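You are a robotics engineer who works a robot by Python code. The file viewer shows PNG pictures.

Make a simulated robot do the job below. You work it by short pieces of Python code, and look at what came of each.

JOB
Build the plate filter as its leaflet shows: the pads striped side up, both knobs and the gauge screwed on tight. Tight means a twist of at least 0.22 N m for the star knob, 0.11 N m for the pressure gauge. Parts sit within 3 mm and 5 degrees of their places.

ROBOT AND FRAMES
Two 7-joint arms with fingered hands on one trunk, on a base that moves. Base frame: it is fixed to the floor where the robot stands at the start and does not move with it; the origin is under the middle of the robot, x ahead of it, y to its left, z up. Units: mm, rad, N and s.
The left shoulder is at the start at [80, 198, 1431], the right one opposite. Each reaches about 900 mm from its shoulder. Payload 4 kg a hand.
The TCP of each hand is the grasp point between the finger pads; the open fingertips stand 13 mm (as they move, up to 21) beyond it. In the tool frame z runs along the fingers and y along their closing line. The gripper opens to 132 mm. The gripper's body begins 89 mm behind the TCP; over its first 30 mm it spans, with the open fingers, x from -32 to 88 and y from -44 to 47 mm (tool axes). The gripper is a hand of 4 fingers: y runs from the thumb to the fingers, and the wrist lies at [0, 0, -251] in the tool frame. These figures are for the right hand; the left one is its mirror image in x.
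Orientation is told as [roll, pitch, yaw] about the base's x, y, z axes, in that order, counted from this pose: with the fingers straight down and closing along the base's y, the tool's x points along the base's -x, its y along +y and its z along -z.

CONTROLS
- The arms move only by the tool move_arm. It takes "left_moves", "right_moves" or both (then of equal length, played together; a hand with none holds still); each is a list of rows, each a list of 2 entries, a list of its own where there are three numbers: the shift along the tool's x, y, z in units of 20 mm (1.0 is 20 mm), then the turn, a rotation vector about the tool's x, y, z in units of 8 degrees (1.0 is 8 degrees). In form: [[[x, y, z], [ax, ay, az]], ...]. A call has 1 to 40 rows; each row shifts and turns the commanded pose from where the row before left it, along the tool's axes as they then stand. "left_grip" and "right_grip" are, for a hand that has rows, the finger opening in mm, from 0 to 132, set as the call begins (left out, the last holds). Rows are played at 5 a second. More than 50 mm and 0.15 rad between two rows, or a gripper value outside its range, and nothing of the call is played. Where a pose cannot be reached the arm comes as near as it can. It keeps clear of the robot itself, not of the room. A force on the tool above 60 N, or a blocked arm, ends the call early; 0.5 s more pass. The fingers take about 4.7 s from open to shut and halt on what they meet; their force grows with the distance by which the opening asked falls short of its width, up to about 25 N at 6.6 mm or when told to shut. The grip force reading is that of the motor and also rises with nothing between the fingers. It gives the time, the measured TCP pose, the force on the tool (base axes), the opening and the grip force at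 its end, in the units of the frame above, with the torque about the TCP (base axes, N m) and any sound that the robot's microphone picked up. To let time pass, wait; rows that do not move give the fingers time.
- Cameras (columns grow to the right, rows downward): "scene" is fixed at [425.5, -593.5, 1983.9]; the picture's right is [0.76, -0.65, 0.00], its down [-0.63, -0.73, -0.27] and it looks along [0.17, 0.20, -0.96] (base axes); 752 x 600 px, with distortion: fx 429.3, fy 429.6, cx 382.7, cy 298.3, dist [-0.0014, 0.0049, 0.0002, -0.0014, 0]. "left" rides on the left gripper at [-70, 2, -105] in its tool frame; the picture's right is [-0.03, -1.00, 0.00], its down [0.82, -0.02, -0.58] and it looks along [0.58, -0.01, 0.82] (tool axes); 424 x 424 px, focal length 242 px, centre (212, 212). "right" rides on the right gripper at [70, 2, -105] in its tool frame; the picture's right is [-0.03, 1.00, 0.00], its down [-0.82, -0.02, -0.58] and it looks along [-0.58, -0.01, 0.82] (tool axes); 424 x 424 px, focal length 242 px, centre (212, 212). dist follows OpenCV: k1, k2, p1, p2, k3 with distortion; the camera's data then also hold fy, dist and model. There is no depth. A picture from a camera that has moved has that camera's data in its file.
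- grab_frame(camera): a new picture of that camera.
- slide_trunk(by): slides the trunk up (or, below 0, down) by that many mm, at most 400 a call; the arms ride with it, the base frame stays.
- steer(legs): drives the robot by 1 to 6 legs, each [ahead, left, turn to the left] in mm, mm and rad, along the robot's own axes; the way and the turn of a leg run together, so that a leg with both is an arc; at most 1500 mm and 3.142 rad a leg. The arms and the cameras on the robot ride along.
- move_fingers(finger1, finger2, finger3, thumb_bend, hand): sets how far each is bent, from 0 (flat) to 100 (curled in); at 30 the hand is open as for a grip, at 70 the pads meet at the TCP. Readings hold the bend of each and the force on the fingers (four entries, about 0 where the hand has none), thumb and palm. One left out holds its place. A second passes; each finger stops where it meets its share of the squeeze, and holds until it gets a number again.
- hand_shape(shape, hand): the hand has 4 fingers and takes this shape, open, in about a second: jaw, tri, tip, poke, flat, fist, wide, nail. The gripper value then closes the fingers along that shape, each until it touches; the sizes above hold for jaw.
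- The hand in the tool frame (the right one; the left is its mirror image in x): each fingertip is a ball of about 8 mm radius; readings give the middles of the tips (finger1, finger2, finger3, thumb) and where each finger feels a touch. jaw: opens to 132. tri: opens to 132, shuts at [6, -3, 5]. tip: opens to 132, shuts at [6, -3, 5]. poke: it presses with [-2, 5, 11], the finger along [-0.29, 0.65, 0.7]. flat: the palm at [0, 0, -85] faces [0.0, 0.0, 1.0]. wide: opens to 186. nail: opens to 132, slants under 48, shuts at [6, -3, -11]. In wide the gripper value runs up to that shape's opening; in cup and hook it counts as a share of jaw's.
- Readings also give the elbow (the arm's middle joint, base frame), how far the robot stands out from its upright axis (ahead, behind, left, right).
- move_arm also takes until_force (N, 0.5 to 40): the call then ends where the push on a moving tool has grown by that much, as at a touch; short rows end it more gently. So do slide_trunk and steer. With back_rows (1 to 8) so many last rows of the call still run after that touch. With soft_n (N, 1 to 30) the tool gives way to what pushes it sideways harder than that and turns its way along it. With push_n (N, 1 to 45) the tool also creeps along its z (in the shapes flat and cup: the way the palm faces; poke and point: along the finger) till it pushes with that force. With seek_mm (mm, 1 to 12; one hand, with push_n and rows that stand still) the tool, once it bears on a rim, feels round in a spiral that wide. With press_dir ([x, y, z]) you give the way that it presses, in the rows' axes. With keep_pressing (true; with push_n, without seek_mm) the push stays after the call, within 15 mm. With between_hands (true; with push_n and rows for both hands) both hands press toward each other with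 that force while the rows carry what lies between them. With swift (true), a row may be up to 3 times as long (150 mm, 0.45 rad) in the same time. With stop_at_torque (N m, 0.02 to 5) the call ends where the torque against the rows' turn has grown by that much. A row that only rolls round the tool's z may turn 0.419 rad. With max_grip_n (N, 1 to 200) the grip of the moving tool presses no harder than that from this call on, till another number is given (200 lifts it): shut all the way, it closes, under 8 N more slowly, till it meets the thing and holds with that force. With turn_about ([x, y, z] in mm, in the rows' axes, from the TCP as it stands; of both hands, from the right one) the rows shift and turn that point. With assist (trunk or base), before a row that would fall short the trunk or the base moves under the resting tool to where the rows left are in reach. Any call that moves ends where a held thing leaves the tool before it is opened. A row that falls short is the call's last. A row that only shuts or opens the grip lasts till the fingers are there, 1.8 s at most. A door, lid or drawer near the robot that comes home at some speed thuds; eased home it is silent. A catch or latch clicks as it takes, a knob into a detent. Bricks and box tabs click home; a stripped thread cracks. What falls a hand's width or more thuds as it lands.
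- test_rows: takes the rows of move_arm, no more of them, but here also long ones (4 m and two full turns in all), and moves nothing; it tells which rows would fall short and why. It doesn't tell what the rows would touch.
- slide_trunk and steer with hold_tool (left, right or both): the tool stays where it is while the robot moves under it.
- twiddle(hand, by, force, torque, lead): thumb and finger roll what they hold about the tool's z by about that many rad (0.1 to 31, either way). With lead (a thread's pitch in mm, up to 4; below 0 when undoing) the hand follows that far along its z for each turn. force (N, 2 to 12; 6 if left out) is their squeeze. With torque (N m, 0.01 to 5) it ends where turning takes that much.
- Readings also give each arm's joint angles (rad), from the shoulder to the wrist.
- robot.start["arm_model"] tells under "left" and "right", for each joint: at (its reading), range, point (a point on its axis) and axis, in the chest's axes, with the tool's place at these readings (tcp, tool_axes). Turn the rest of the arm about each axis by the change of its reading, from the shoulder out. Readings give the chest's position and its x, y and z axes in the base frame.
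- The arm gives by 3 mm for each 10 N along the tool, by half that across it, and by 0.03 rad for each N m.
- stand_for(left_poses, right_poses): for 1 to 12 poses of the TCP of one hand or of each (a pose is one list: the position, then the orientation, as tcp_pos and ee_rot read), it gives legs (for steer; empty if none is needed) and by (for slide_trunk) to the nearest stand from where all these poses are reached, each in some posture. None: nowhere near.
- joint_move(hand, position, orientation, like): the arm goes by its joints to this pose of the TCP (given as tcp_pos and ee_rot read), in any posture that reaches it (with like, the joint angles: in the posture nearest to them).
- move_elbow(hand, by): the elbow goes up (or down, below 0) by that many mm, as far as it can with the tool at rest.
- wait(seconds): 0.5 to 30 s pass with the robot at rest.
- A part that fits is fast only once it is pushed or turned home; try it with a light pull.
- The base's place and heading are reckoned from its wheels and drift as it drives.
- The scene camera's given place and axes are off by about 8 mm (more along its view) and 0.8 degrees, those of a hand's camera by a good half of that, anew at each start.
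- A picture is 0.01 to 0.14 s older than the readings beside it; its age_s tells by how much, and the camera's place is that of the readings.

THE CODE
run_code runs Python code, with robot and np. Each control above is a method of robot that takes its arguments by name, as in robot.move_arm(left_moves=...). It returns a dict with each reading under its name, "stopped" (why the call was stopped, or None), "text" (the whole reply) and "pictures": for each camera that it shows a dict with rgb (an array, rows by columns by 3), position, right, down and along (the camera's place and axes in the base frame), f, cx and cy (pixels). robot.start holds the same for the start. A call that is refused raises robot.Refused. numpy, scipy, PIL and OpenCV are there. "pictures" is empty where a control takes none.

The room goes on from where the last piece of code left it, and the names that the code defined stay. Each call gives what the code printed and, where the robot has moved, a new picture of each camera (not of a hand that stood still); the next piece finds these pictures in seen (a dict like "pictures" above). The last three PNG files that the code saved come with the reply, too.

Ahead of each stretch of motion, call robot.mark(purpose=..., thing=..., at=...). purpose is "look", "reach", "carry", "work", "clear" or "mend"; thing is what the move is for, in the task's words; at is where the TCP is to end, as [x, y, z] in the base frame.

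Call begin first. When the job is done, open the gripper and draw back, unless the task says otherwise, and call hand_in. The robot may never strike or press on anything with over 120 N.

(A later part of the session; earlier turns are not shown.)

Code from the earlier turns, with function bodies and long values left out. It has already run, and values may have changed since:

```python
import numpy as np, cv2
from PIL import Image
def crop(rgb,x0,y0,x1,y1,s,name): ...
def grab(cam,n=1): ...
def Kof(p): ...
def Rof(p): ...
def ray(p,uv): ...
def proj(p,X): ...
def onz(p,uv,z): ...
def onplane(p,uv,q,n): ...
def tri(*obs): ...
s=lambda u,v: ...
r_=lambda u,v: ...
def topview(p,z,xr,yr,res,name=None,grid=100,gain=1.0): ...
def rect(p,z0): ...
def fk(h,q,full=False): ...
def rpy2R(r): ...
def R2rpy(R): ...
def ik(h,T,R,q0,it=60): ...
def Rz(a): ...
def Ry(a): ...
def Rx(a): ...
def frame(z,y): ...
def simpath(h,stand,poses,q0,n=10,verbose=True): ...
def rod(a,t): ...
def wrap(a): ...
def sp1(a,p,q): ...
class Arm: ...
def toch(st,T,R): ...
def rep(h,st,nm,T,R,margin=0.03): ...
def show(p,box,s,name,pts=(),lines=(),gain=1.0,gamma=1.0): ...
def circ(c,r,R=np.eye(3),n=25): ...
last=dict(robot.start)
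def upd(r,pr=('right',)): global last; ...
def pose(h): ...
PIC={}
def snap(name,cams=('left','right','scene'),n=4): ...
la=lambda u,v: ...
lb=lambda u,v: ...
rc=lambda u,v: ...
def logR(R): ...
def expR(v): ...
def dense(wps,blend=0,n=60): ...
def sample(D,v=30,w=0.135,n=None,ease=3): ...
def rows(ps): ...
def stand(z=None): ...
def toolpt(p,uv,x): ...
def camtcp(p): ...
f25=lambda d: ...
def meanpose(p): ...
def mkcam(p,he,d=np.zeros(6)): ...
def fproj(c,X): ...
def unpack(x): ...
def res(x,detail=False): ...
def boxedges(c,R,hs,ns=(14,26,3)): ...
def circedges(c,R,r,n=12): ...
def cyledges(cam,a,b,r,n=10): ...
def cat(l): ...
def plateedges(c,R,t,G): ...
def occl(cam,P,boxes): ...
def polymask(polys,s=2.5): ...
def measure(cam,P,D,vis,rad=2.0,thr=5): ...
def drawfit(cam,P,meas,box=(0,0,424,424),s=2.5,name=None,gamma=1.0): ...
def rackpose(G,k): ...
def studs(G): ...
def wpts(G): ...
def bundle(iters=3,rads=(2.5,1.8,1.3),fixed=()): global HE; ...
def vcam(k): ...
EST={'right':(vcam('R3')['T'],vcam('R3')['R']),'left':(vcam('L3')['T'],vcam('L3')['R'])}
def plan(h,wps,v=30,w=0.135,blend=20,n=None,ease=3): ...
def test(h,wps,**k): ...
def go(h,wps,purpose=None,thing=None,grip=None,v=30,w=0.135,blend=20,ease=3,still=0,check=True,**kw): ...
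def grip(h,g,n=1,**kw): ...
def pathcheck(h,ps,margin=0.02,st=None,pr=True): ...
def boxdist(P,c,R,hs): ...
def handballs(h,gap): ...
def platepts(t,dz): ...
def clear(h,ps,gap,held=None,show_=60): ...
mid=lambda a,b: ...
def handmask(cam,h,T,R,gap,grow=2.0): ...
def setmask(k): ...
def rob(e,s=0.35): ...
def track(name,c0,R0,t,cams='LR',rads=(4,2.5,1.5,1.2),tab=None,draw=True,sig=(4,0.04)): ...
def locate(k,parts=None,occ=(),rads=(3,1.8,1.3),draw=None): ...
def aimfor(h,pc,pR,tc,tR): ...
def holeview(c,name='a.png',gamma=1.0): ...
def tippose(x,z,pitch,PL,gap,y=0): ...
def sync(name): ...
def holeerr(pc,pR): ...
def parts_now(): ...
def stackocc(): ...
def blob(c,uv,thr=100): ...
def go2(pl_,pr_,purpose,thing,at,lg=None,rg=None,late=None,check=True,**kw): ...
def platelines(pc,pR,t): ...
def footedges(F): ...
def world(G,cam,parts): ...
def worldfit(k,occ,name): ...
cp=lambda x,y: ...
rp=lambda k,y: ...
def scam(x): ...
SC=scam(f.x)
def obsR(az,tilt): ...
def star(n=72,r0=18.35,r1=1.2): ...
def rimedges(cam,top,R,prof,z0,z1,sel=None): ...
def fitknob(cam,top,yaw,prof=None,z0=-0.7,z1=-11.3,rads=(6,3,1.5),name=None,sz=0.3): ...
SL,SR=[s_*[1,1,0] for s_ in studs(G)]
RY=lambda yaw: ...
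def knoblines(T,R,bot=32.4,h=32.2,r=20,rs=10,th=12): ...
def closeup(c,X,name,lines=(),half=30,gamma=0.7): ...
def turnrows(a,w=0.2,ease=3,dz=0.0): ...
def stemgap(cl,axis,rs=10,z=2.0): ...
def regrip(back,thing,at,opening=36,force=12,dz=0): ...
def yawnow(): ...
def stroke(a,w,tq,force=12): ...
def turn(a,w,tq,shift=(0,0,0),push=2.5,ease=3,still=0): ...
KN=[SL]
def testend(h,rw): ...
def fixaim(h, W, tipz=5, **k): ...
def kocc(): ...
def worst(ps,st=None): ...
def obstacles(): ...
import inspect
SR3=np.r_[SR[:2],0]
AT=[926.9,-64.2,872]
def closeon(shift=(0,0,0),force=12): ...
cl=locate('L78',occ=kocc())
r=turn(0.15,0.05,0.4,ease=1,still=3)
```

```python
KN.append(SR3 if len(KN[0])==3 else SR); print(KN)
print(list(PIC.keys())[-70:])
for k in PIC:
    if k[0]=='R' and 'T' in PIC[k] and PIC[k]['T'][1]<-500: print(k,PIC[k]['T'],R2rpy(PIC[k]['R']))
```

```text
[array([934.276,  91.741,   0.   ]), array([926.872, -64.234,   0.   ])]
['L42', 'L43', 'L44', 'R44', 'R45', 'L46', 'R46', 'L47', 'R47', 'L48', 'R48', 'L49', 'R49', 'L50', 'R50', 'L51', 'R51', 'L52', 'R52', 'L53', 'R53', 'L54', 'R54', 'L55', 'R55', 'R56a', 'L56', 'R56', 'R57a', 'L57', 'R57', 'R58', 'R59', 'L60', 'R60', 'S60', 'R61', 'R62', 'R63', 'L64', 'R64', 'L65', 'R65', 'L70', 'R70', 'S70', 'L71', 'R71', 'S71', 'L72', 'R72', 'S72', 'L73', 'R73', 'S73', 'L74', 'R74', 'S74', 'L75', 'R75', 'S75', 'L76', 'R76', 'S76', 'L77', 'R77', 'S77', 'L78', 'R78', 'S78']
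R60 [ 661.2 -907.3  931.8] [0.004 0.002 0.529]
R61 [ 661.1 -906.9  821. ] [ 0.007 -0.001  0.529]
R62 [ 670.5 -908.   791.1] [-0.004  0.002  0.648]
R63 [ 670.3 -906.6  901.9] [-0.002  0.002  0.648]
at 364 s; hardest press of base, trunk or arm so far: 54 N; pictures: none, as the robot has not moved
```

```python
ims=[np.array(Image.fromarray(np.clip(PIC[k]['rgb'],0,255).astype(np.uint8)).resize((848,848),Image.LANCZOS)) for k in('R60','R61')]
Image.fromarray(np.hstack(ims)).save('a.png')
s=np.clip(PIC['S78']['rgb'],0,255).astype(np.uint8)
Image.fromarray(s[340:580,470:752]).resize((282*4,240*4),Image.LANCZOS).save('b.png')
for k,v in obstacles().items(): print(k,np.round(v[0]),np.round(v[2]))
print(stand())
```

```text
table [930. 250. 735.] [245 580  25]
rack [ 884. -219.  774.] [105 103  15]
base [931.  14. 800.] [50. 95. 40.]
leaflet [1113. -112.  953.] [  3 216 156]
studL [934.  92. 824.] [ 4  4 34]
studR [927. -64. 824.] [ 4  4 34]
lefthand [ 825.  255. 1036.] [62 84 76]
leftwrist [ 790.  290. 1193.] [60 60 90]
ogtab [869.  62. 800.] [14. 16.  6.]
butab [865. -28. 816.] [14. 16.  6.]
knob0 [934.  92. 856.] [20. 20. 16.]
knob1 [927. -64. 856.] [20. 20. 16.]
nip [953.  13. 846.] [5 5 6]
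leaflet2 [1022. -683.  893.] [  4. 210. 148.]
table2 [  890. -1150.   735.] [270 390  25]
stool [ 560 -550  700] [165 165  35]
stillparts [  740 -1100   810] [110 115  60]
pot [  985 -1050   850] [90 90 90]
(457.7, -102.8, np.float64(-0.0006999998856667002), 1316.0)
at 364 s; hardest press of base, trunk or arm so far: 54 N; pictures: a.png, b.png
```

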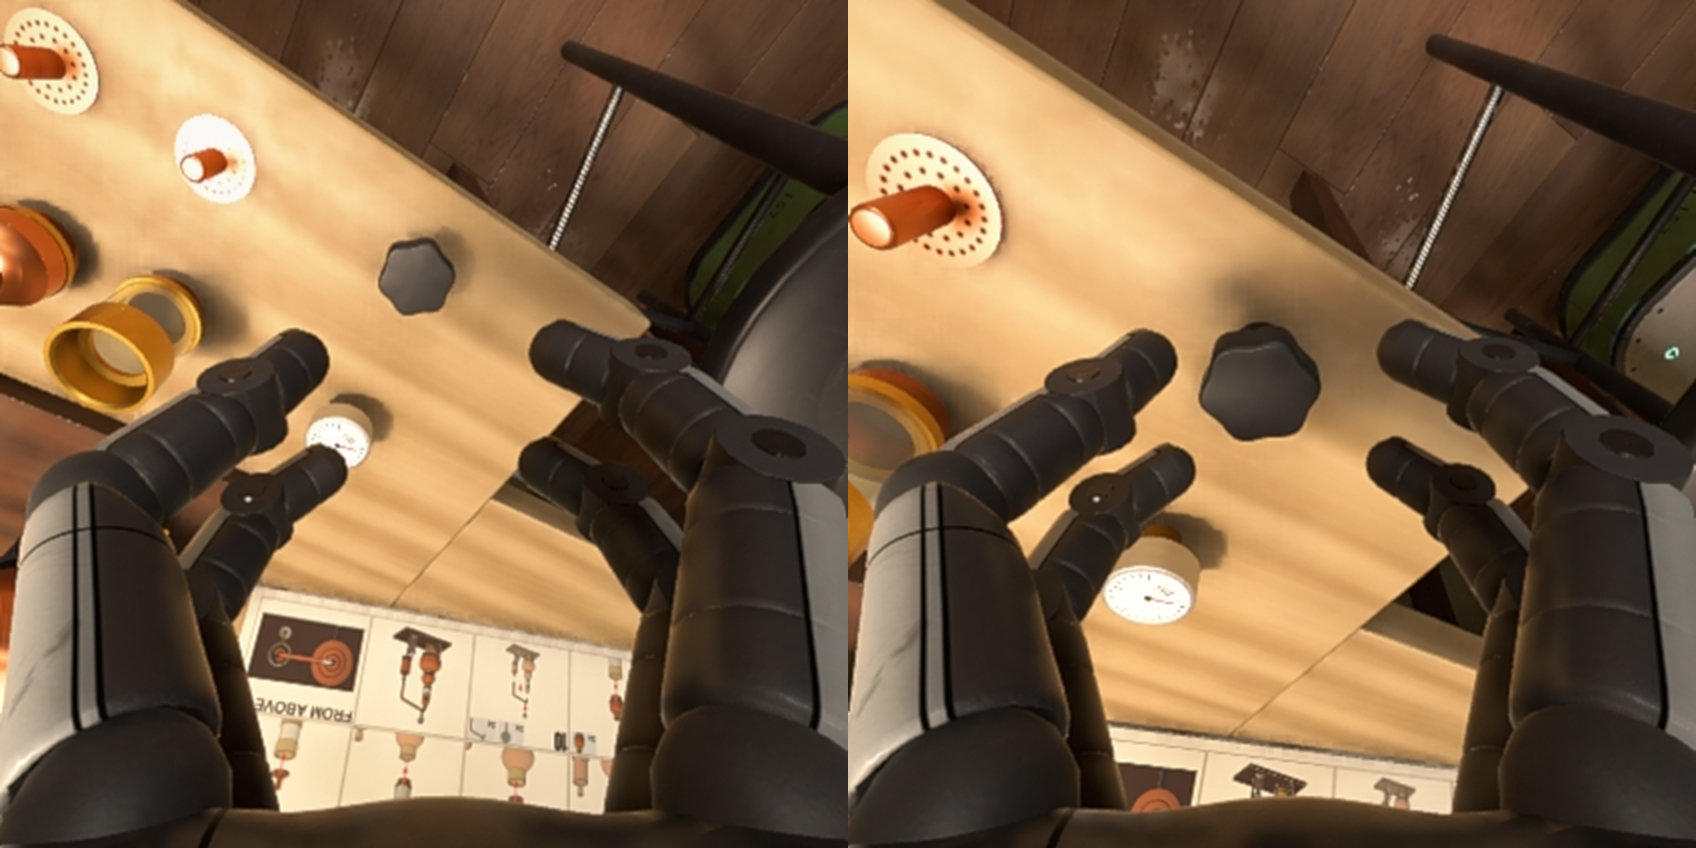

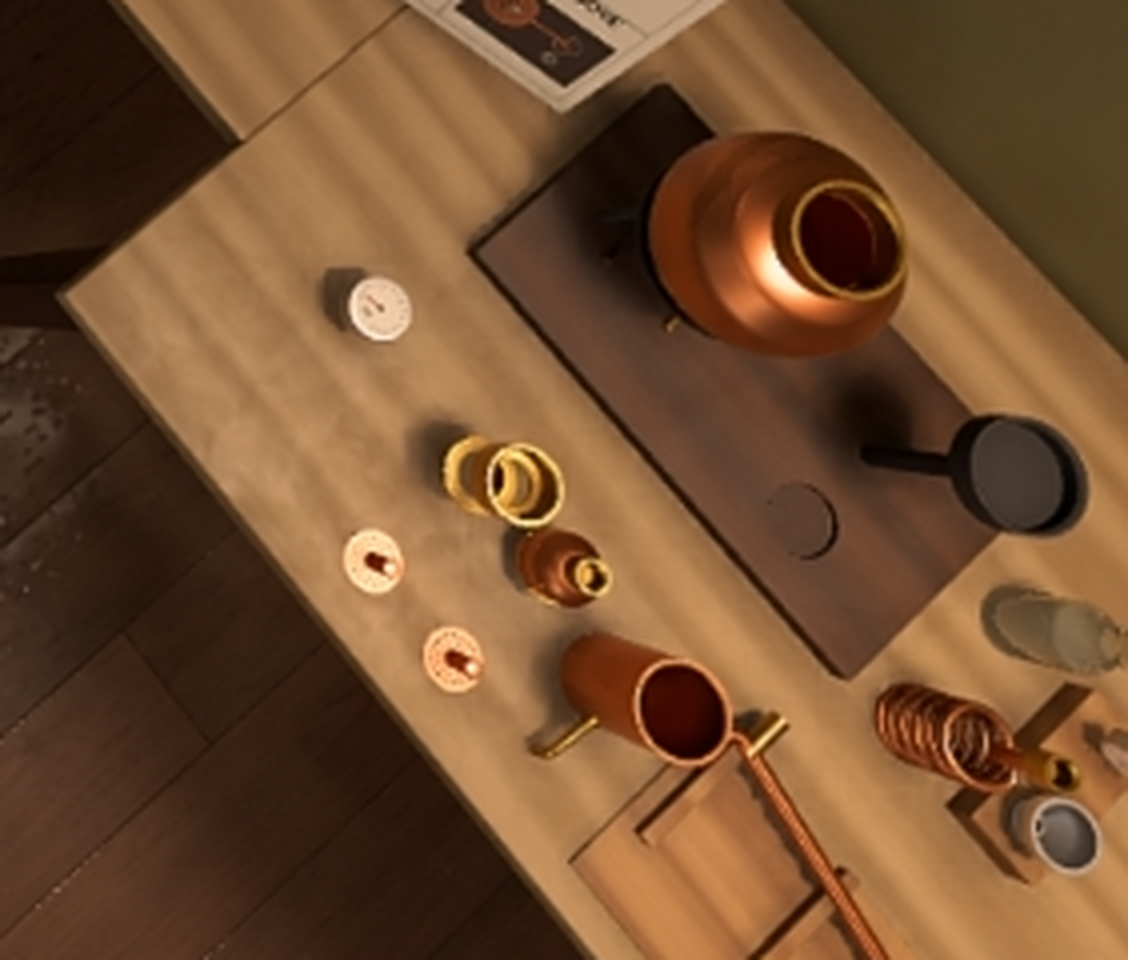

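```python
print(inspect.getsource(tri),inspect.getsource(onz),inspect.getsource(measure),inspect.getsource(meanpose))
for k in('R60','R61','R62','R63'): setmask(k)
cs={k:vcam(k) for k in('R60','R61','R62','R63')}
ims=[]
for k,c in cs.items():
    u=fproj(c,np.array([787,-903.3,785]))[0].astype(int); print(k,u)
    ims.append(show(c,(u[0]-40,u[1]-40,u[0]+40,u[1]+40),6,None,lines=[circ(np.array([787,-903.3,794]),21),circ(np.array([787,-903.3,760.2]),8)],gamma=1.0))
Image.fromarray(np.vstack([np.hstack(ims[:2]),np.hstack(ims[2:])])).save('a.png')
```

```text
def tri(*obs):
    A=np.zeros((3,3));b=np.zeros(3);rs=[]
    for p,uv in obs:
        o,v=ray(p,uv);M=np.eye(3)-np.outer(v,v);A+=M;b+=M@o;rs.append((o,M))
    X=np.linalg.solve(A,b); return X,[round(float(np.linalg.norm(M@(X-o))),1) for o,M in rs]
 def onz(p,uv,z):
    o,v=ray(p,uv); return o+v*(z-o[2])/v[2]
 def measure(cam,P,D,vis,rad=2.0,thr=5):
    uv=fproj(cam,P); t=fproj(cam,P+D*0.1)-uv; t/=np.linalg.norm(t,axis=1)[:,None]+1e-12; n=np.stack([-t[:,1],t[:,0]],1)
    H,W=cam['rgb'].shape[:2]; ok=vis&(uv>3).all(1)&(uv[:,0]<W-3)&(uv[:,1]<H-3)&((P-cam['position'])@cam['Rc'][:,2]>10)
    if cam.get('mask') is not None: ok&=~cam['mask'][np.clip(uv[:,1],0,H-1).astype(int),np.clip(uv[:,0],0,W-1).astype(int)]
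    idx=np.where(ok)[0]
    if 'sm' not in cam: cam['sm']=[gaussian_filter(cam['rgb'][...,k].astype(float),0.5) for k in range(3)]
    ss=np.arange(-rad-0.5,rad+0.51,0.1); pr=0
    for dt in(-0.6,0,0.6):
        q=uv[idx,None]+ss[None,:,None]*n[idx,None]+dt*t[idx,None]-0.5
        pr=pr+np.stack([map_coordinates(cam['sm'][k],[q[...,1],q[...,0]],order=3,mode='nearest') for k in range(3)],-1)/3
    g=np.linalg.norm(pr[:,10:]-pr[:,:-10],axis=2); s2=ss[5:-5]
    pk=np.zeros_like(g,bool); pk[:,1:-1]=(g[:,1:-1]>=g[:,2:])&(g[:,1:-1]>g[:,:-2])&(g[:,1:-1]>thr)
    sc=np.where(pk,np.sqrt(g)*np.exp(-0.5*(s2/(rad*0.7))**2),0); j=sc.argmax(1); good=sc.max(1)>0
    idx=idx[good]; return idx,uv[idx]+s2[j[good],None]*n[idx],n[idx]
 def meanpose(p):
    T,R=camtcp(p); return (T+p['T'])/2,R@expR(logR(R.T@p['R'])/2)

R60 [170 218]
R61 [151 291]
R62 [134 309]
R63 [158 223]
at 364 s; hardest press of base, trunk or arm so far: 54 N; pictures: a.png
```

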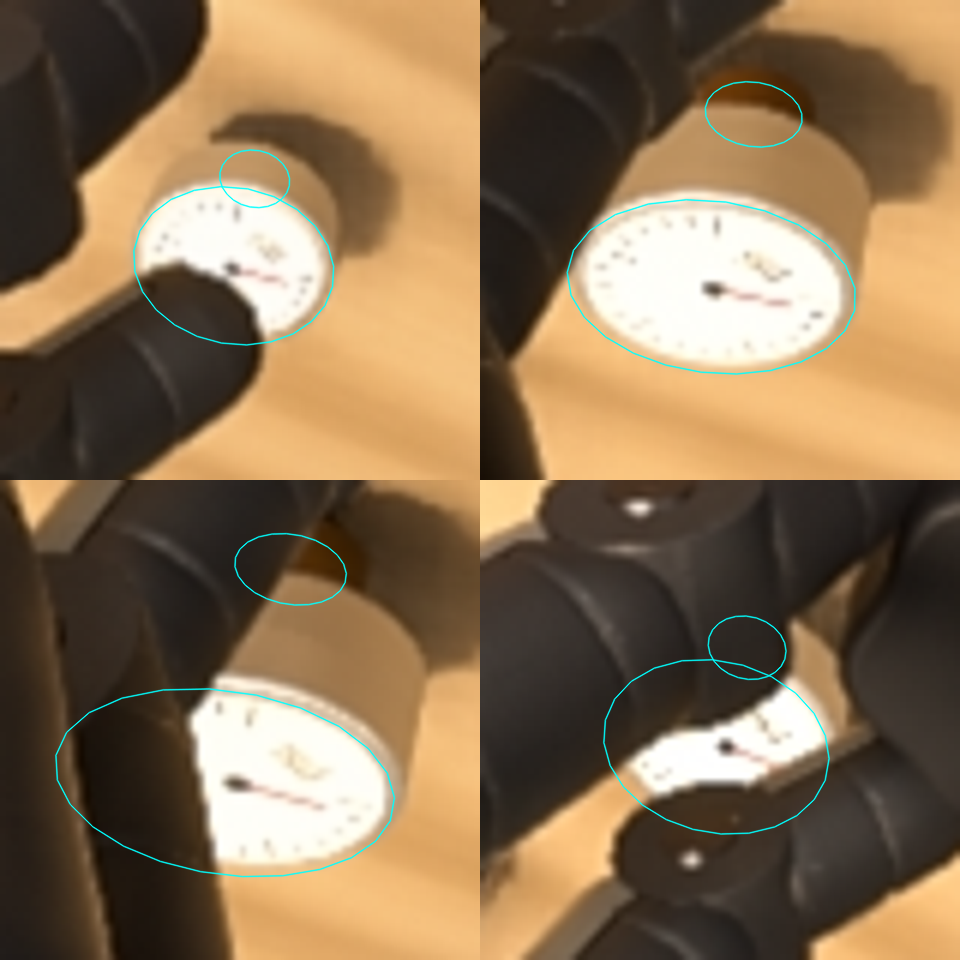

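```python
GP=np.array([785.5,-902.5,795.])
print('sight glass',tri((SC,(470+524/4,340+485/4)),(cs['R60'],(101/2,362/2))))
T0,R0=pose('right'); y0=R2rpy(R0)[2]-np.pi/2; print(y0)
EST['right']=(T0,RY(y0))
YG=0.45
pts=[T0+[0,0,55],np.array([945,-255,925.]),np.array([925,-400,925.]),np.array([890,-510,925.]),np.array([830,-680,925.]),np.array([781,-872,925.])]
L=np.r_[0,np.cumsum([np.linalg.norm(b-a) for a,b in zip(pts[:-1],pts[1:])])]
W=[(p,RY(y0+(YG-y0)*l/L[-1])) for p,l in zip(pts,L)]
ps=plan('right',W,v=30,blend=25); print(len(ps))
clear('right',ps,56); worst(ps[::2]); print(test('right',W,v=30,blend=25))
st=stand()
for dz in(-112,-125,-140,-160):
    for sh in((0,0),(3,-20),(5,-28)):
        rep('right',(st[0]+sh[0],st[1]+sh[1],st[2],st[3]+dz),f'{dz} {sh}',GP+[0,0,-3],RY(YG))
TL,RL=pose('left')
for dz in(-112,-140):
    Pw=handballs('left',132); X=Pw[:,:3]@RL.T+TL+[5,-28,dz]
    print(dz,'lowest',(X[:,2]-Pw[:,3]).min().round(),{k:round((boxdist(X,*b)-Pw[:,3]).min()) for k,b in obstacles().items() if k in('table','base','knob0','ogtab')})
print(np.array(last['left_fingertips'])@RL.T+TL)
```

```text
sight glass (array([  761.95 , -1025.754,   834.07 ]), [1.2, 1.2])
-1.6647963267948966
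33
  clear ('hand', 'base') (np.float64(15.1), array([928., -64., 868.]))
  clear ('hand', 'studR') (np.float64(26.4), array([928., -64., 868.]))
  clear ('hand', 'butab') (np.float64(45.9), array([928., -64., 868.]))
  clear ('hand', 'knob1') (np.float64(6.6), array([928., -64., 879.]))
  clear ('hand', 'nip') (np.float64(30.3), array([928., -64., 868.]))
  clear ('hand', 'leaflet2') (np.float64(30.2), array([ 909., -451.,  925.]))
   [928. -64. 868.] r 458 q1 -0.54 q2 -0.12 0.35
   [928. -64. 892.] r 458 q1 -0.54 q2 -0.13 0.3
   [931. -99. 924.] r 443 q1 -0.47 q2 -0.21 0.04
   [ 936. -158.  924.] r 425 q1 -0.34 q2 -0.32 -0.08
   [ 942. -218.  925.] r 414 q1 -0.2 q2 -0.38 -0.14
   [ 942. -277.  925.] r 407 q1 -0.06 q2 -0.42 -0.18
   [ 934. -336.  925.] r 400 q1 0.09 q2 -0.45 -0.22
   [ 925. -395.  925.] r 401 q1 0.24 q2 -0.45 -0.21
   [ 908. -453.  925.] r 403 q1 0.39 q2 -0.45 -0.2
   [ 890. -509.  925.] r 412 q1 0.53 q2 -0.4 -0.15
   [ 870. -566.  925.] r 427 q1 0.67 q2 -0.31 -0.06
   [ 850. -622.  925.] r 450 q1 0.8 q2 -0.17 0.07
   [ 831. -678.  925.] r 480 q1 0.91 q2 0.01 0.28
   [ 816. -736.  925.] r 518 q1 1.0 q2 0.24 0.6
   [ 801. -794.  925.] r 561 q1 1.08 q2 0.51 0.96
   [ 787. -849.  925.] r 604 q1 1.14 q2 0.84 1.17
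   [ 781. -872.  925.] r 623 q1 1.17 q2 1.06 1.59
every row is in reach
right fingertips at the last pose, as now bent (base frame): [[766.0, -893.0, 919.0], [749.0, -861.0, 919.0], [779.0, -847.0, 919.0], [793.0, -880.0, 919.0]]
  -112 (0, 0)  none
  -112 (3, -20) none
  -112 (5, -28) phi -19..-10 [ 1.17  1.35 -0.13  0.14  2.66  1.62 -2.1 ] [ 1.17  1.29 -0.3   0.52  2.56  1.83 -2.2 ]
  -125 (0, 0)  none
  -125 (3, -20) none
  -125 (5, -28) phi -16..-7 [ 1.17  1.21  0.12  0.08  2.63  1.69 -2.13] [ 1.17  1.34 -0.41  0.64  2.53  1.9  -2.23]
  -140 (0, 0)  none
  -140 (3, -20) phi -13..-10 [ 1.17  1.33 -0.11  0.24  2.6   1.76 -2.16] [ 1.17  1.37 -0.28  0.43  2.56  1.83 -2.2 ]
  -140 (5, -28) phi -13..-4 [ 1.17  1.15  0.24  0.08  2.6   1.76 -2.16] [ 1.17  1.1   0.04  0.47  2.49  1.98 -2.27]
  -160 (0, 0)  none
  -160 (3, -20) phi -16..-4 [ 1.17  1.57 -0.39  0.22  2.63  1.69 -2.13] [ 1.17  1.37 -0.37  0.61  2.49  1.98 -2.27]
  -160 (5, -28) phi -10..-1 [ 1.17  1.11  0.33  0.07  2.56  1.83 -2.2 ] [ 1.17  1.07  0.12  0.47  2.45  2.06 -2.31]
-112 lowest 850.0 {'table': 90, 'base': 90, 'ogtab': 100, 'knob0': 78}
-140 lowest 822.0 {'table': 62, 'base': 82, 'ogtab': 85, 'knob0': 76}
[[ 778.995  195.424  970.62 ]
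 [ 791.711  164.689  986.629]
 [ 925.59   224.654 1002.08 ]
 [ 914.061  254.672  987.038]]
at 364 s; hardest press of base, trunk or arm so far: 54 N; pictures: scene
```

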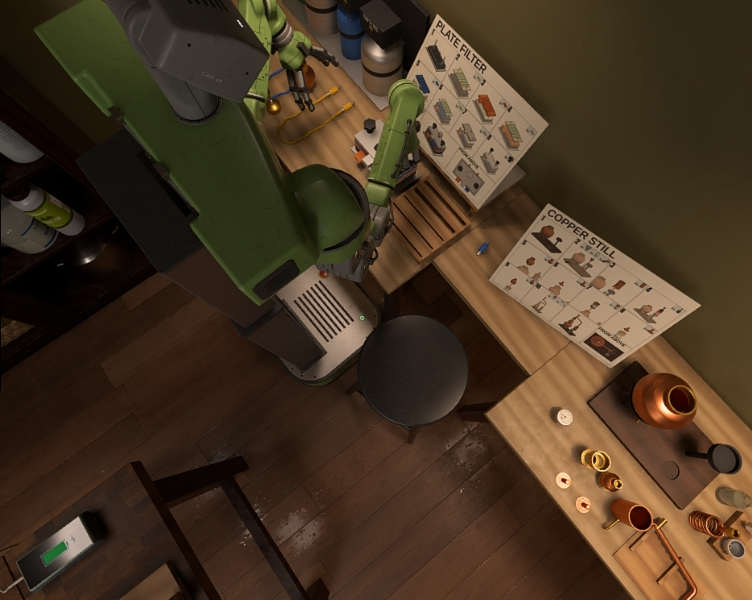

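```python
print(onz(SC,(273,105),790),onz(SC,(300,78),790))
robot.mark(purpose='clear',thing='star knob',at=[927.7,-63.7,923.0])
r=grip('right',38,1)
T0,R0=pose('right'); y0=R2rpy(R0)[2]-np.pi/2; EST['right']=(T0,R0)
pts=[T0+[0,0,55],np.array([945,-255,922.]),np.array([925,-400,920.]),np.array([890,-510,922.]),np.array([826,-680,950.]),np.array([772,-855,965.])]
L=np.r_[0,np.cumsum([np.linalg.norm(b-a) for a,b in zip(pts[:-1],pts[1:])])]
W=[(p,RY(y0+(YG-y0)*l/L[-1])) for p,l in zip(pts,L)]
assert fixaim('right',W,v=30,blend=25)
ps=plan('right',W,v=30,blend=25); clear('right',ps,60); worst(ps[10:20:2]+ps[-1:])
r=go('right',W,'reach','pressure gauge',grip=60,v=30,blend=25)
snap('80')
setmask('R80'); c=vcam('R80')
GX=fitknob(c,GP,0,prof=star(r0=21,r1=0),z0=-0.5,z1=-19,sz=0.3,name='a.png')
```

```text
[776.26  403.966 790.   ] [909.104 431.011 790.   ]
t 365.2 stopped: None
  right pos [926.5, -63.8, 866.7] rot [-0.004, -0.004, -0.105] F [-0.5, -0.8, 0.2] M [0.0, 0.01, 0.02] gap 37.8 gf 0.1 ff [0.0, 0.0, 0.1, 0.0, 0.0, 0.1] q [-0.55, 0.199, 0.421, 1.342, 2.101, 2.566, 1.187]
   right joints allow a turn about the tool's z of: [1.92, -4.538]
   chest position: [458.0, -102.6, 1316.0]
   hardest press of base, trunk or arm so far: 54 N
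   stops so far: 1
  tips [[17.9, 28.3, 4.7], [-18.5, 27.8, 4.1], [-17.3, -27.9, 5.8], [19.7, -26.4, 5.9]]
  dry run True off [ 1.7 -0.1 -3.4]
  clear ('hand', 'base') (np.float64(13.3), array([926., -64., 867.]))
  clear ('hand', 'studR') (np.float64(28.6), array([926., -64., 867.]))
  clear ('hand', 'butab') (np.float64(44.1), array([926., -64., 867.]))
  clear ('hand', 'knob1') (np.float64(8.5), array([926., -64., 867.]))
  clear ('hand', 'nip') (np.float64(28.2), array([926., -64., 867.]))
  clear ('hand', 'leaflet2') (np.float64(27.1), array([ 909., -450.,  921.]))
   [ 942. -274.  922.] r 407 q1 -0.06 q2 -0.43 -0.17
   [ 934. -332.  921.] r 400 q1 0.08 q2 -0.46 -0.2
   [ 926. -391.  920.] r 400 q1 0.23 q2 -0.46 -0.2
   [ 910. -447.  921.] r 402 q1 0.38 q2 -0.45 -0.19
   [ 892. -503.  922.] r 410 q1 0.52 q2 -0.41 -0.15
   [ 772. -855.  965.] r 603 q1 1.17 q2 0.83 1.21
t 372.8 stopped: None
  right pos [772.0, -855.8, 964.0] rot [0.001, -0.003, 2.017] F [0.0, 0.5, -0.4] M [0.02, 0.01, -0.02] gap 59.5 gf 0.1 ff [0.0, 0.1, 0.0, 0.0, 0.0, 0.0] q [1.166, 0.822, 0.648, 0.216, 2.436, 2.08, -2.318]
   right joints allow a turn about the tool's z of: [5.411, -0.698]
   chest position: [457.5, -106.8, 1313.1]
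   hardest press of base, trunk or arm so far: 54 N
   stops so far: 1
  rows 32 reading - aim [ 0.  -0.8 -1. ] [ 0.002  0.002 -0.004]
  knob fit [ 783.158 -901.991  794.999    0.246] 65 0.16 mean -0.0
at 373 s; hardest press of base, trunk or arm so far: 54 N; pictures: scene, right, a.png
```

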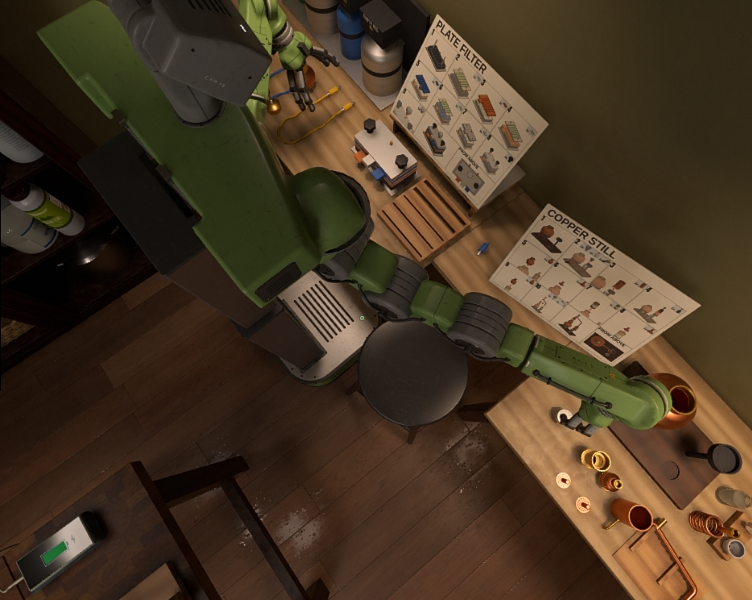

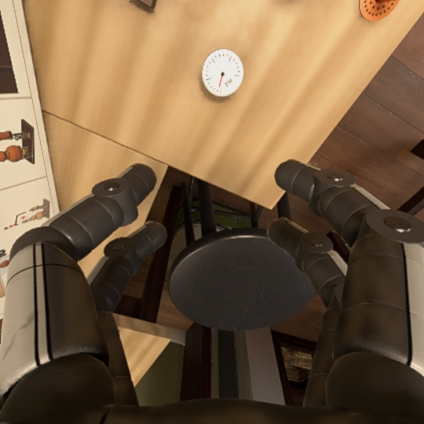

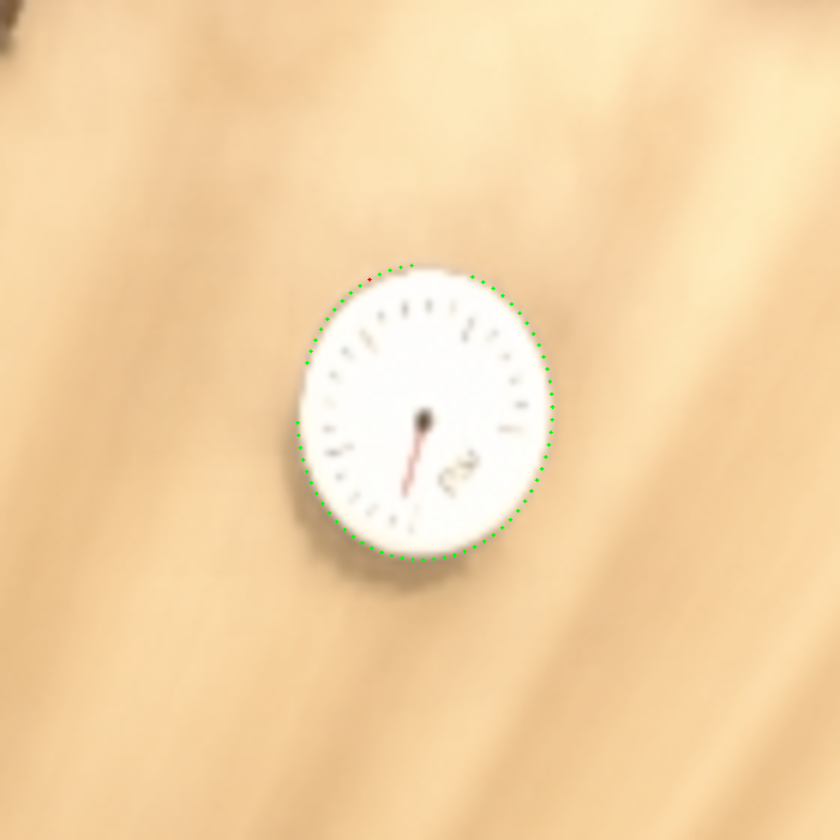

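```python
GP=np.array([783.5,-902.2,795.]); st=stand()
for dz in(-125,-140,-155):
    for sh in((0,0),(2,-12),(3,-18),(4,-24)):
        rep('right',(st[0]+sh[0],st[1]+sh[1],st[2],st[3]+dz),f'{dz} {sh}',GP+[0,0,-5],RY(YG))
s=np.clip(PIC['S80']['rgb'],0,255)/255.
Image.fromarray((s[270:460,270:500]**0.55*255).astype(np.uint8)).resize((230*5,190*5),Image.LANCZOS).save('b.png')
s=np.clip(PIC['R80']['rgb'],0,255)/255.
Image.fromarray((s[150:300,140:320]**0.5*255).astype(np.uint8)).resize((180*6,150*6),Image.LANCZOS).save('a.png')
print(robot.stand_for(right_poses=[[783.5,-902.2,790,0,0,2.02]])['text'])
```

```text
-125 (0, 0)  none
  -125 (2, -12) none
  -125 (3, -18) phi -13..-13 [ 1.17  1.3  -0.14  0.3   2.6   1.76 -2.17] [ 1.17  1.38 -0.29  0.37  2.6   1.76 -2.17]
  -125 (4, -24) phi -13..-7 [ 1.17  1.14  0.16  0.15  2.6   1.76 -2.16] [ 1.17  1.12  0.03  0.42  2.53  1.9  -2.23]
  -140 (0, 0)  none
  -140 (2, -12) none
  -140 (3, -18) phi -16..-7 [ 1.17  1.32  0.    0.08  2.63  1.69 -2.13] [ 1.17  1.38 -0.39  0.58  2.53  1.9  -2.23]
  -140 (4, -24) phi -10..-4 [ 1.17  1.1   0.25  0.17  2.56  1.83 -2.2 ] [ 1.17  1.09  0.08  0.45  2.49  1.98 -2.27]
  -155 (0, 0)  none
  -155 (2, -12) phi -10..-10 [ 1.17  1.32 -0.1   0.29  2.56  1.83 -2.2 ] [ 1.17  1.44 -0.33  0.4   2.56  1.83 -2.2 ]
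  -155 (3, -18) phi -10..-4 [ 1.17  1.18  0.18  0.16  2.56  1.83 -2.2 ] [ 1.17  1.16  0.04  0.42  2.49  1.98 -2.27]
  -155 (4, -24) phi -10..-1 [ 1.17  1.1   0.33  0.08  2.56  1.83 -2.2 ] [ 1.17  1.08  0.09  0.5   2.45  2.06 -2.31]
legs: [[0.0, -975.0, 0.0]]
by: -100.0
at 373 s; hardest press of base, trunk or arm so far: 54 N; pictures: scene, b.png, a.png
```

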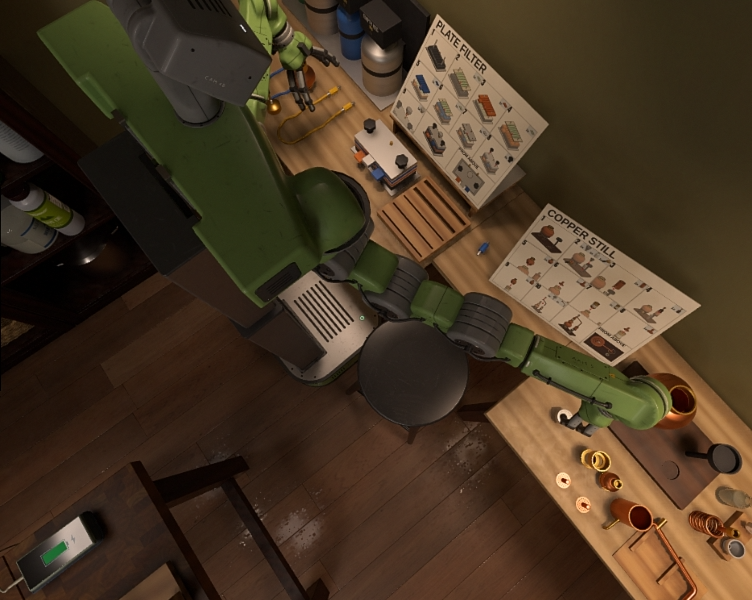

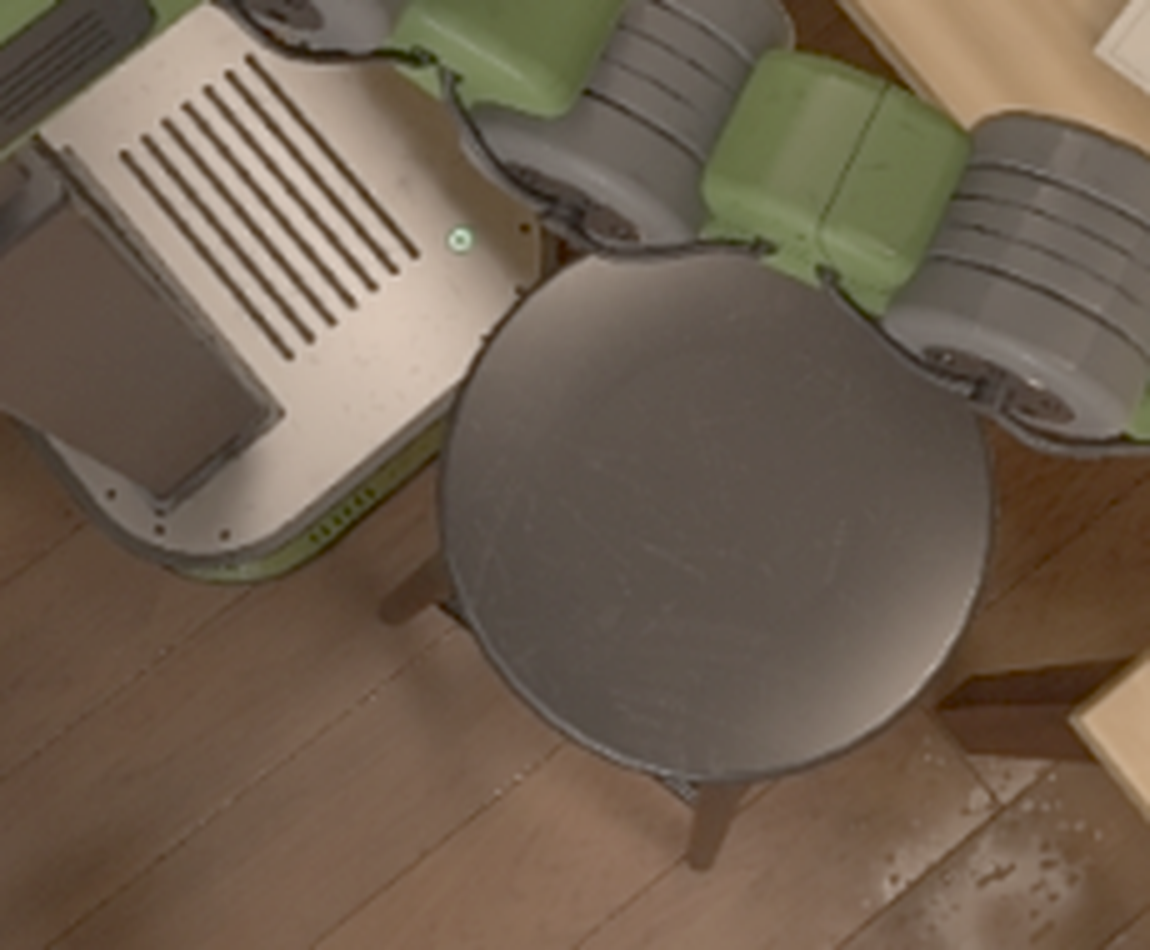

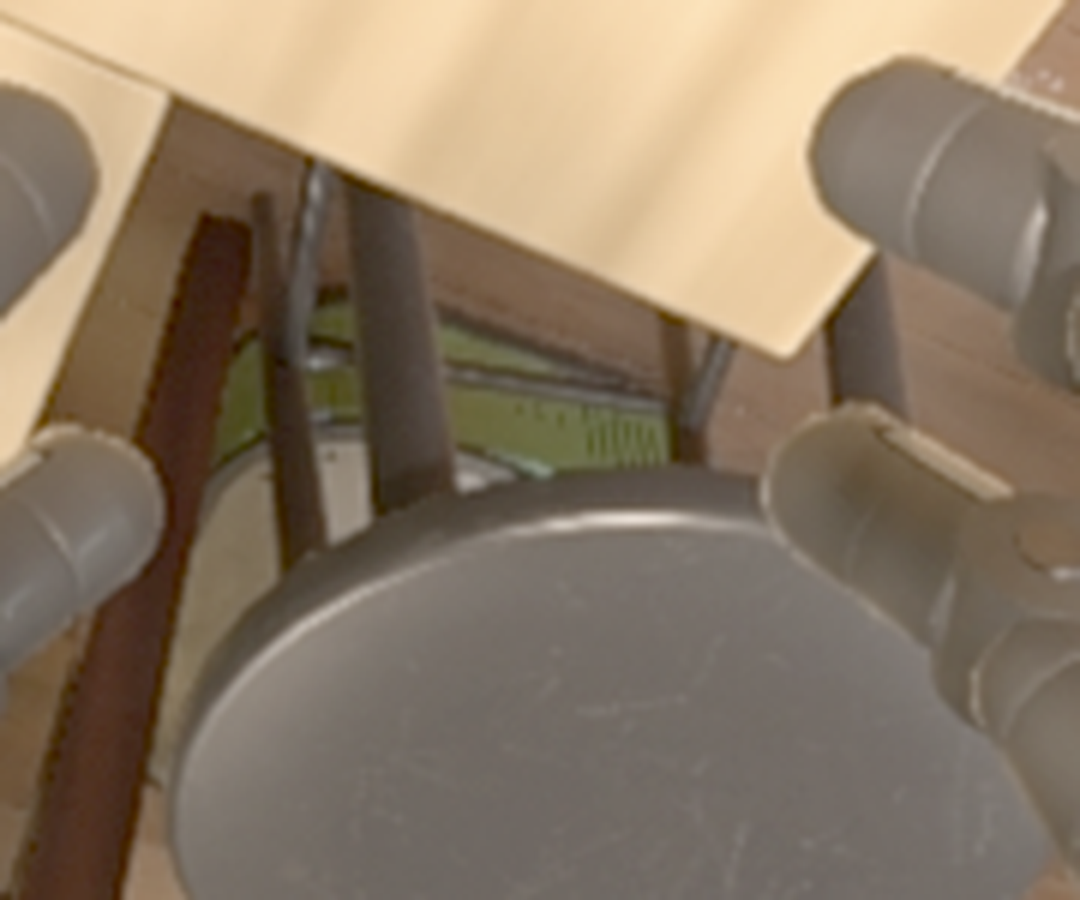

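```python
f=lambda u,v,z:onz(c,(140+u/6,150+v/6),z).round()
print('stool foot',f(262,198,0),'table leg',f(205,216,0),f(250,224,0))
for z in(20,40,60):
    print(z,[f(u,v,z)[:2] for u,v in((238,342),(330,290),(445,310),(560,355),(630,382))])
# outline of the base at deck level in the scene picture
for z in(250,290): print(z,[onz(SC,(270+u/5,270+v/5),z)[:2].round() for u,v in((200,557),(270,535),(440,400),(540,270),(540,220))],[f(u,v,z)[:2] for u,v in((205,490),(265,440),(350,422),(460,445),(540,470))])
```

```text
stool foot [ 702. -336.    0.] table leg [ 740. -301.    0.] [ 702. -308.    0.]
20 [array([ 675., -205.]), array([ 621., -286.]), array([ 523., -307.]), array([ 411., -304.]), array([ 341., -302.])]
40 [array([ 677., -218.]), array([ 624., -298.]), array([ 528., -318.]), array([ 419., -316.]), array([ 350., -314.])]
60 [array([ 680., -232.]), array([ 628., -311.]), array([ 533., -330.]), array([ 426., -327.]), array([ 359., -326.])]
250 [array([ 273., -294.]), array([ 327., -316.]), array([ 499., -321.]), array([ 630., -291.]), array([ 658., -259.])] [array([ 683., -228.]), array([ 658., -290.]), array([ 608., -329.]), array([ 528., -341.]), array([ 466., -343.])]
290 [array([ 277., -301.]), array([ 329., -323.]), array([ 497., -327.]), array([ 626., -298.]), array([ 652., -266.])] [array([ 688., -262.]), array([ 665., -320.]), array([ 618., -358.]), array([ 542., -369.]), array([ 482., -371.])]
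at 373 s; hardest press of base, trunk or arm so far: 54 N; pictures: none, as the robot has not moved
```

```python
robot.mark(purpose='reach',thing='pressure gauge',at=[770.0,-881.0,824.0])
r=upd(robot.steer(legs=[[-2,-25,0]]),('right','left')); print(r['robot x, y, heading'])
assert r['stopped'] is None
r=upd(robot.slide_trunk(by=-140),('right','left'))
snap('81')
setmask('R81'); c=vcam('R81')
GX=fitknob(c,GP,0,prof=star(r0=21,r1=0),z0=-0.5,z1=-19,sz=1,name='a.png')
rep('right',stand(),'g',np.r_[GX[:2],790],RY(YG))
```

```text
t 376.3 stopped: stopped in leg 1: the robot was blocked (base on something outside, right, 0.24 m up); the commanded pose is now the measured one
  right pos [770.6, -873.5, 962.5] rot [0.001, -0.005, 2.017] F [-0.6, -0.4, -0.1] M [0.02, -0.01, 0.0] gap 59.5 gf 0.1 ff [0.0, 0.0, 0.0, 0.1, 0.0, 0.0] q [1.166, 0.819, 0.653, 0.216, 2.435, 2.082, -2.32]
  left pos [850.3, 190.0, 992.7] rot [-0.125, 0.439, 1.935] F [0.4, 0.8, 0.4] M [0.03, -0.01, 0.01] gap 131.6 gf 0.1 ff [0.0, 0.0, 0.1, 0.1, 0.0, 0.0] q [0.695, -0.691, 1.51, 1.279, 2.381, 2.85, -1.328]
   chest position: [455.7, -124.1, 1312.4]
   hardest press of base, trunk or arm so far: 54 N
   stops so far: 2
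   stopped in leg 1: the robot was blocked (base on something outside, right, 0.24 m up); the commanded pose is now the measured one
[453.8, -121.1, 0.002]
Traceback (most recent call last):
  File "code110", line 3, in <module>
    assert r['stopped'] is None
           ^^^^^^^^^^^^^^^^^^^^
AssertionError
at 376 s; hardest press of base, trunk or arm so far: 54 N; pictures: scene, right, left
```

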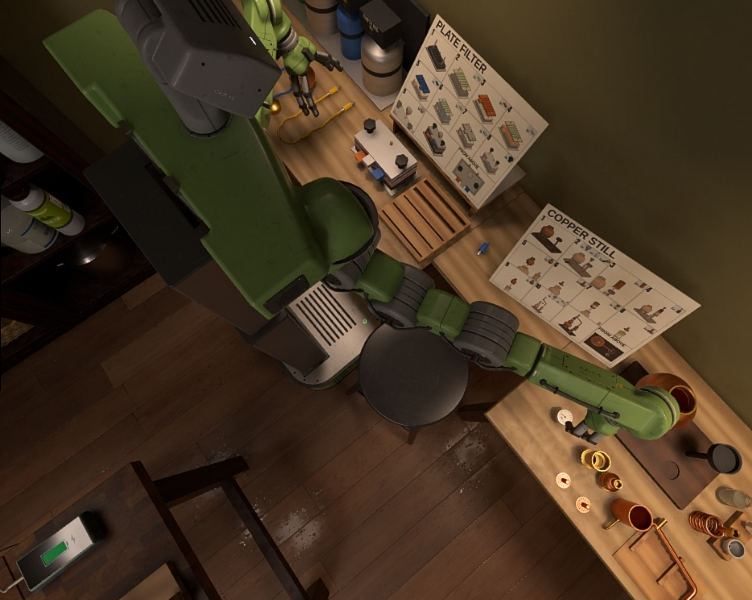

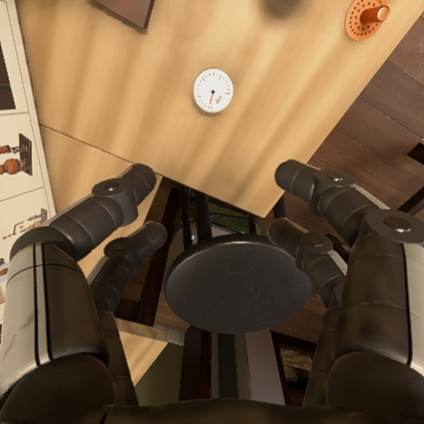

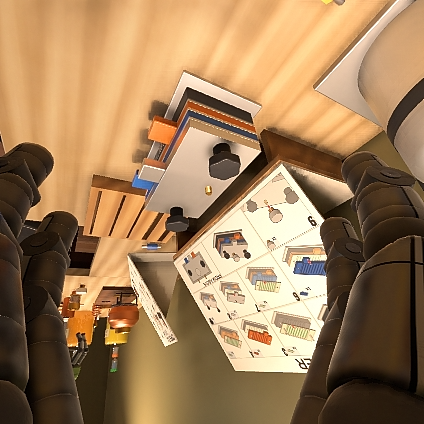

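```python
snap('81'); setmask('R81'); c=vcam('R81')
GX=fitknob(c,GP,0,prof=star(r0=21,r1=0),z0=-0.5,z1=-19,sz=0.3)
import cv2
g=lambda k,b:np.clip(PIC[k]['rgb'],0,255).astype(np.float32).mean(2)[b[1]:b[3],b[0]:b[2]]
for nm,b in(('seat',(380,385,475,450)),('foot',(340,385,372,410)),('table',(480,400,545,480)),('rack',(390,175,480,260))):
    wm=np.eye(2,3,dtype=np.float32); _,wm=cv2.findTransformECC(g('S78',b),g('S81',b),wm,cv2.MOTION_TRANSLATION); print(nm,wm[:,2])
st=stand()
for dz in(-140,-150,-160,-170,-185,-200): rep('right',st[:3]+(st[3]+dz,),str(dz),np.r_[GX[:2],790],RY(YG))
TL,RL=pose('left')
for dz in(-160,-170):
    Pw=handballs('left',132); X=Pw[:,:3]@RL.T+TL+[0,0,dz]
    print(dz,'lowest',X[(X[:,2]-Pw[:,3]).argmin()].round(),{k:round((boxdist(X,*b)-Pw[:,3]).min()) for k,b in obstacles().items() if k in('table','base','knob0','ogtab')})
print([onz(SC,p,765).round() for p in((285,142),(350,105),(315,125))],onz(SC,(385,95),780).round(),onz(SC,(385,65),900).round())
```

```text
knob fit [ 783.047 -901.071  795.       0.286] 62 0.17 mean 0.01
seat [0.481 0.218]
foot [0.497 0.992]
table [0.085 0.47 ]
rack [0.256 0.016]
  -140         phi -16..-7 [ 1.16  1.36 -0.08  0.12  2.63  1.69 -2.13] [ 1.16  1.33 -0.3   0.53  2.53  1.9  -2.23]
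  -150         phi -13..-4 [ 1.16  1.26  0.09  0.11  2.6   1.76 -2.16] [ 1.16  1.29 -0.26  0.58  2.49  1.98 -2.27]
  -160         phi -10..-4 [ 1.16  1.2   0.17  0.14  2.56  1.83 -2.19] [ 1.16  1.17  0.05  0.4   2.49  1.98 -2.27]
  -170         phi -10..-1 [ 1.16  1.21  0.22  0.09  2.56  1.83 -2.19] [ 1.16  1.39 -0.42  0.7   2.45  2.06 -2.31]
  -185         phi -7..2 [ 1.16  1.18  0.27  0.12  2.53  1.9  -2.23] [ 1.16  1.37 -0.4   0.75  2.4   2.14 -2.35]
  -200         phi -4..5 [ 1.16  1.16  0.31  0.16  2.49  1.98 -2.27] [ 1.16  1.31 -0.28  0.74  2.35  2.22 -2.4 ]
-160 lowest [779. 174. 812.] {'table': 44, 'base': 86, 'ogtab': 87, 'knob0': 83}
-170 lowest [779. 174. 802.] {'table': 34, 'base': 86, 'ogtab': 85, 'knob0': 83}
[array([728., 284., 765.]), array([981., 256., 765.]), array([843., 271., 765.])] [1088.  201.  780.] [1093.  206.  900.]
at 376 s; hardest press of base, trunk or arm so far: 54 N; pictures: none, as the robot has not moved
```

```python
robot.mark(purpose='reach',thing='pressure gauge',at=[770.6,-873.5,812.0])
r=upd(robot.slide_trunk(by=-150),('right','left'))
snap('82')
setmask('R82'); c=vcam('R82')
GX=fitknob(c,np.r_[GX[:2],795],0,prof=star(r0=21,r1=0),z0=-0.5,z1=-19,sz=1.5,name='a.png')
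rep('right',stand(),'g',np.r_[GX[:2],790],RY(YG))
closeup(c,GX[:3],'b.png',[circ(GX[:3],21),circ(GX[:3]-[0,0,20],21),circ(np.r_[GX[:2],760.2],9)],70,1.0)
```

```text
t 378.4 stopped: None
  right pos [770.7, -872.3, 834.5] rot [0.001, -0.003, 2.017] F [0.1, -0.8, 0.3] M [0.03, 0.01, 0.0] gap 59.5 gf 0.1 ff [0.0, 0.0, 0.1, 0.0, 0.1, 0.0] q [1.166, 0.819, 0.632, 0.241, 2.431, 2.089, -2.323]
  left pos [850.7, 189.9, 860.6] rot [-0.124, 0.44, 1.934] F [0.2, 0.8, -0.4] M [0.0, -0.01, 0.01] gap 131.6 gf 0.1 ff [0.1, 0.0, 0.1, 0.0, 0.0, 0.0] q [0.693, -0.681, 1.485, 1.295, 2.377, 2.855, -1.33]
   left hand out of reach, approached as far as the arm can: row 1 (row 1: the arm would meet the robot's body; short by 18.0 mm and 0.0 rad)
   chest position: [456.0, -122.8, 1184.6]
   hardest press of base, trunk or arm so far: 54 N
   stops so far: 2
  knob fit [ 783.917 -900.995  795.024    0.062] 46 0.14 mean 0.08
  g            none
at 378 s; hardest press of base, trunk or arm so far: 54 N; pictures: scene, right, left, a.png, b.png
```

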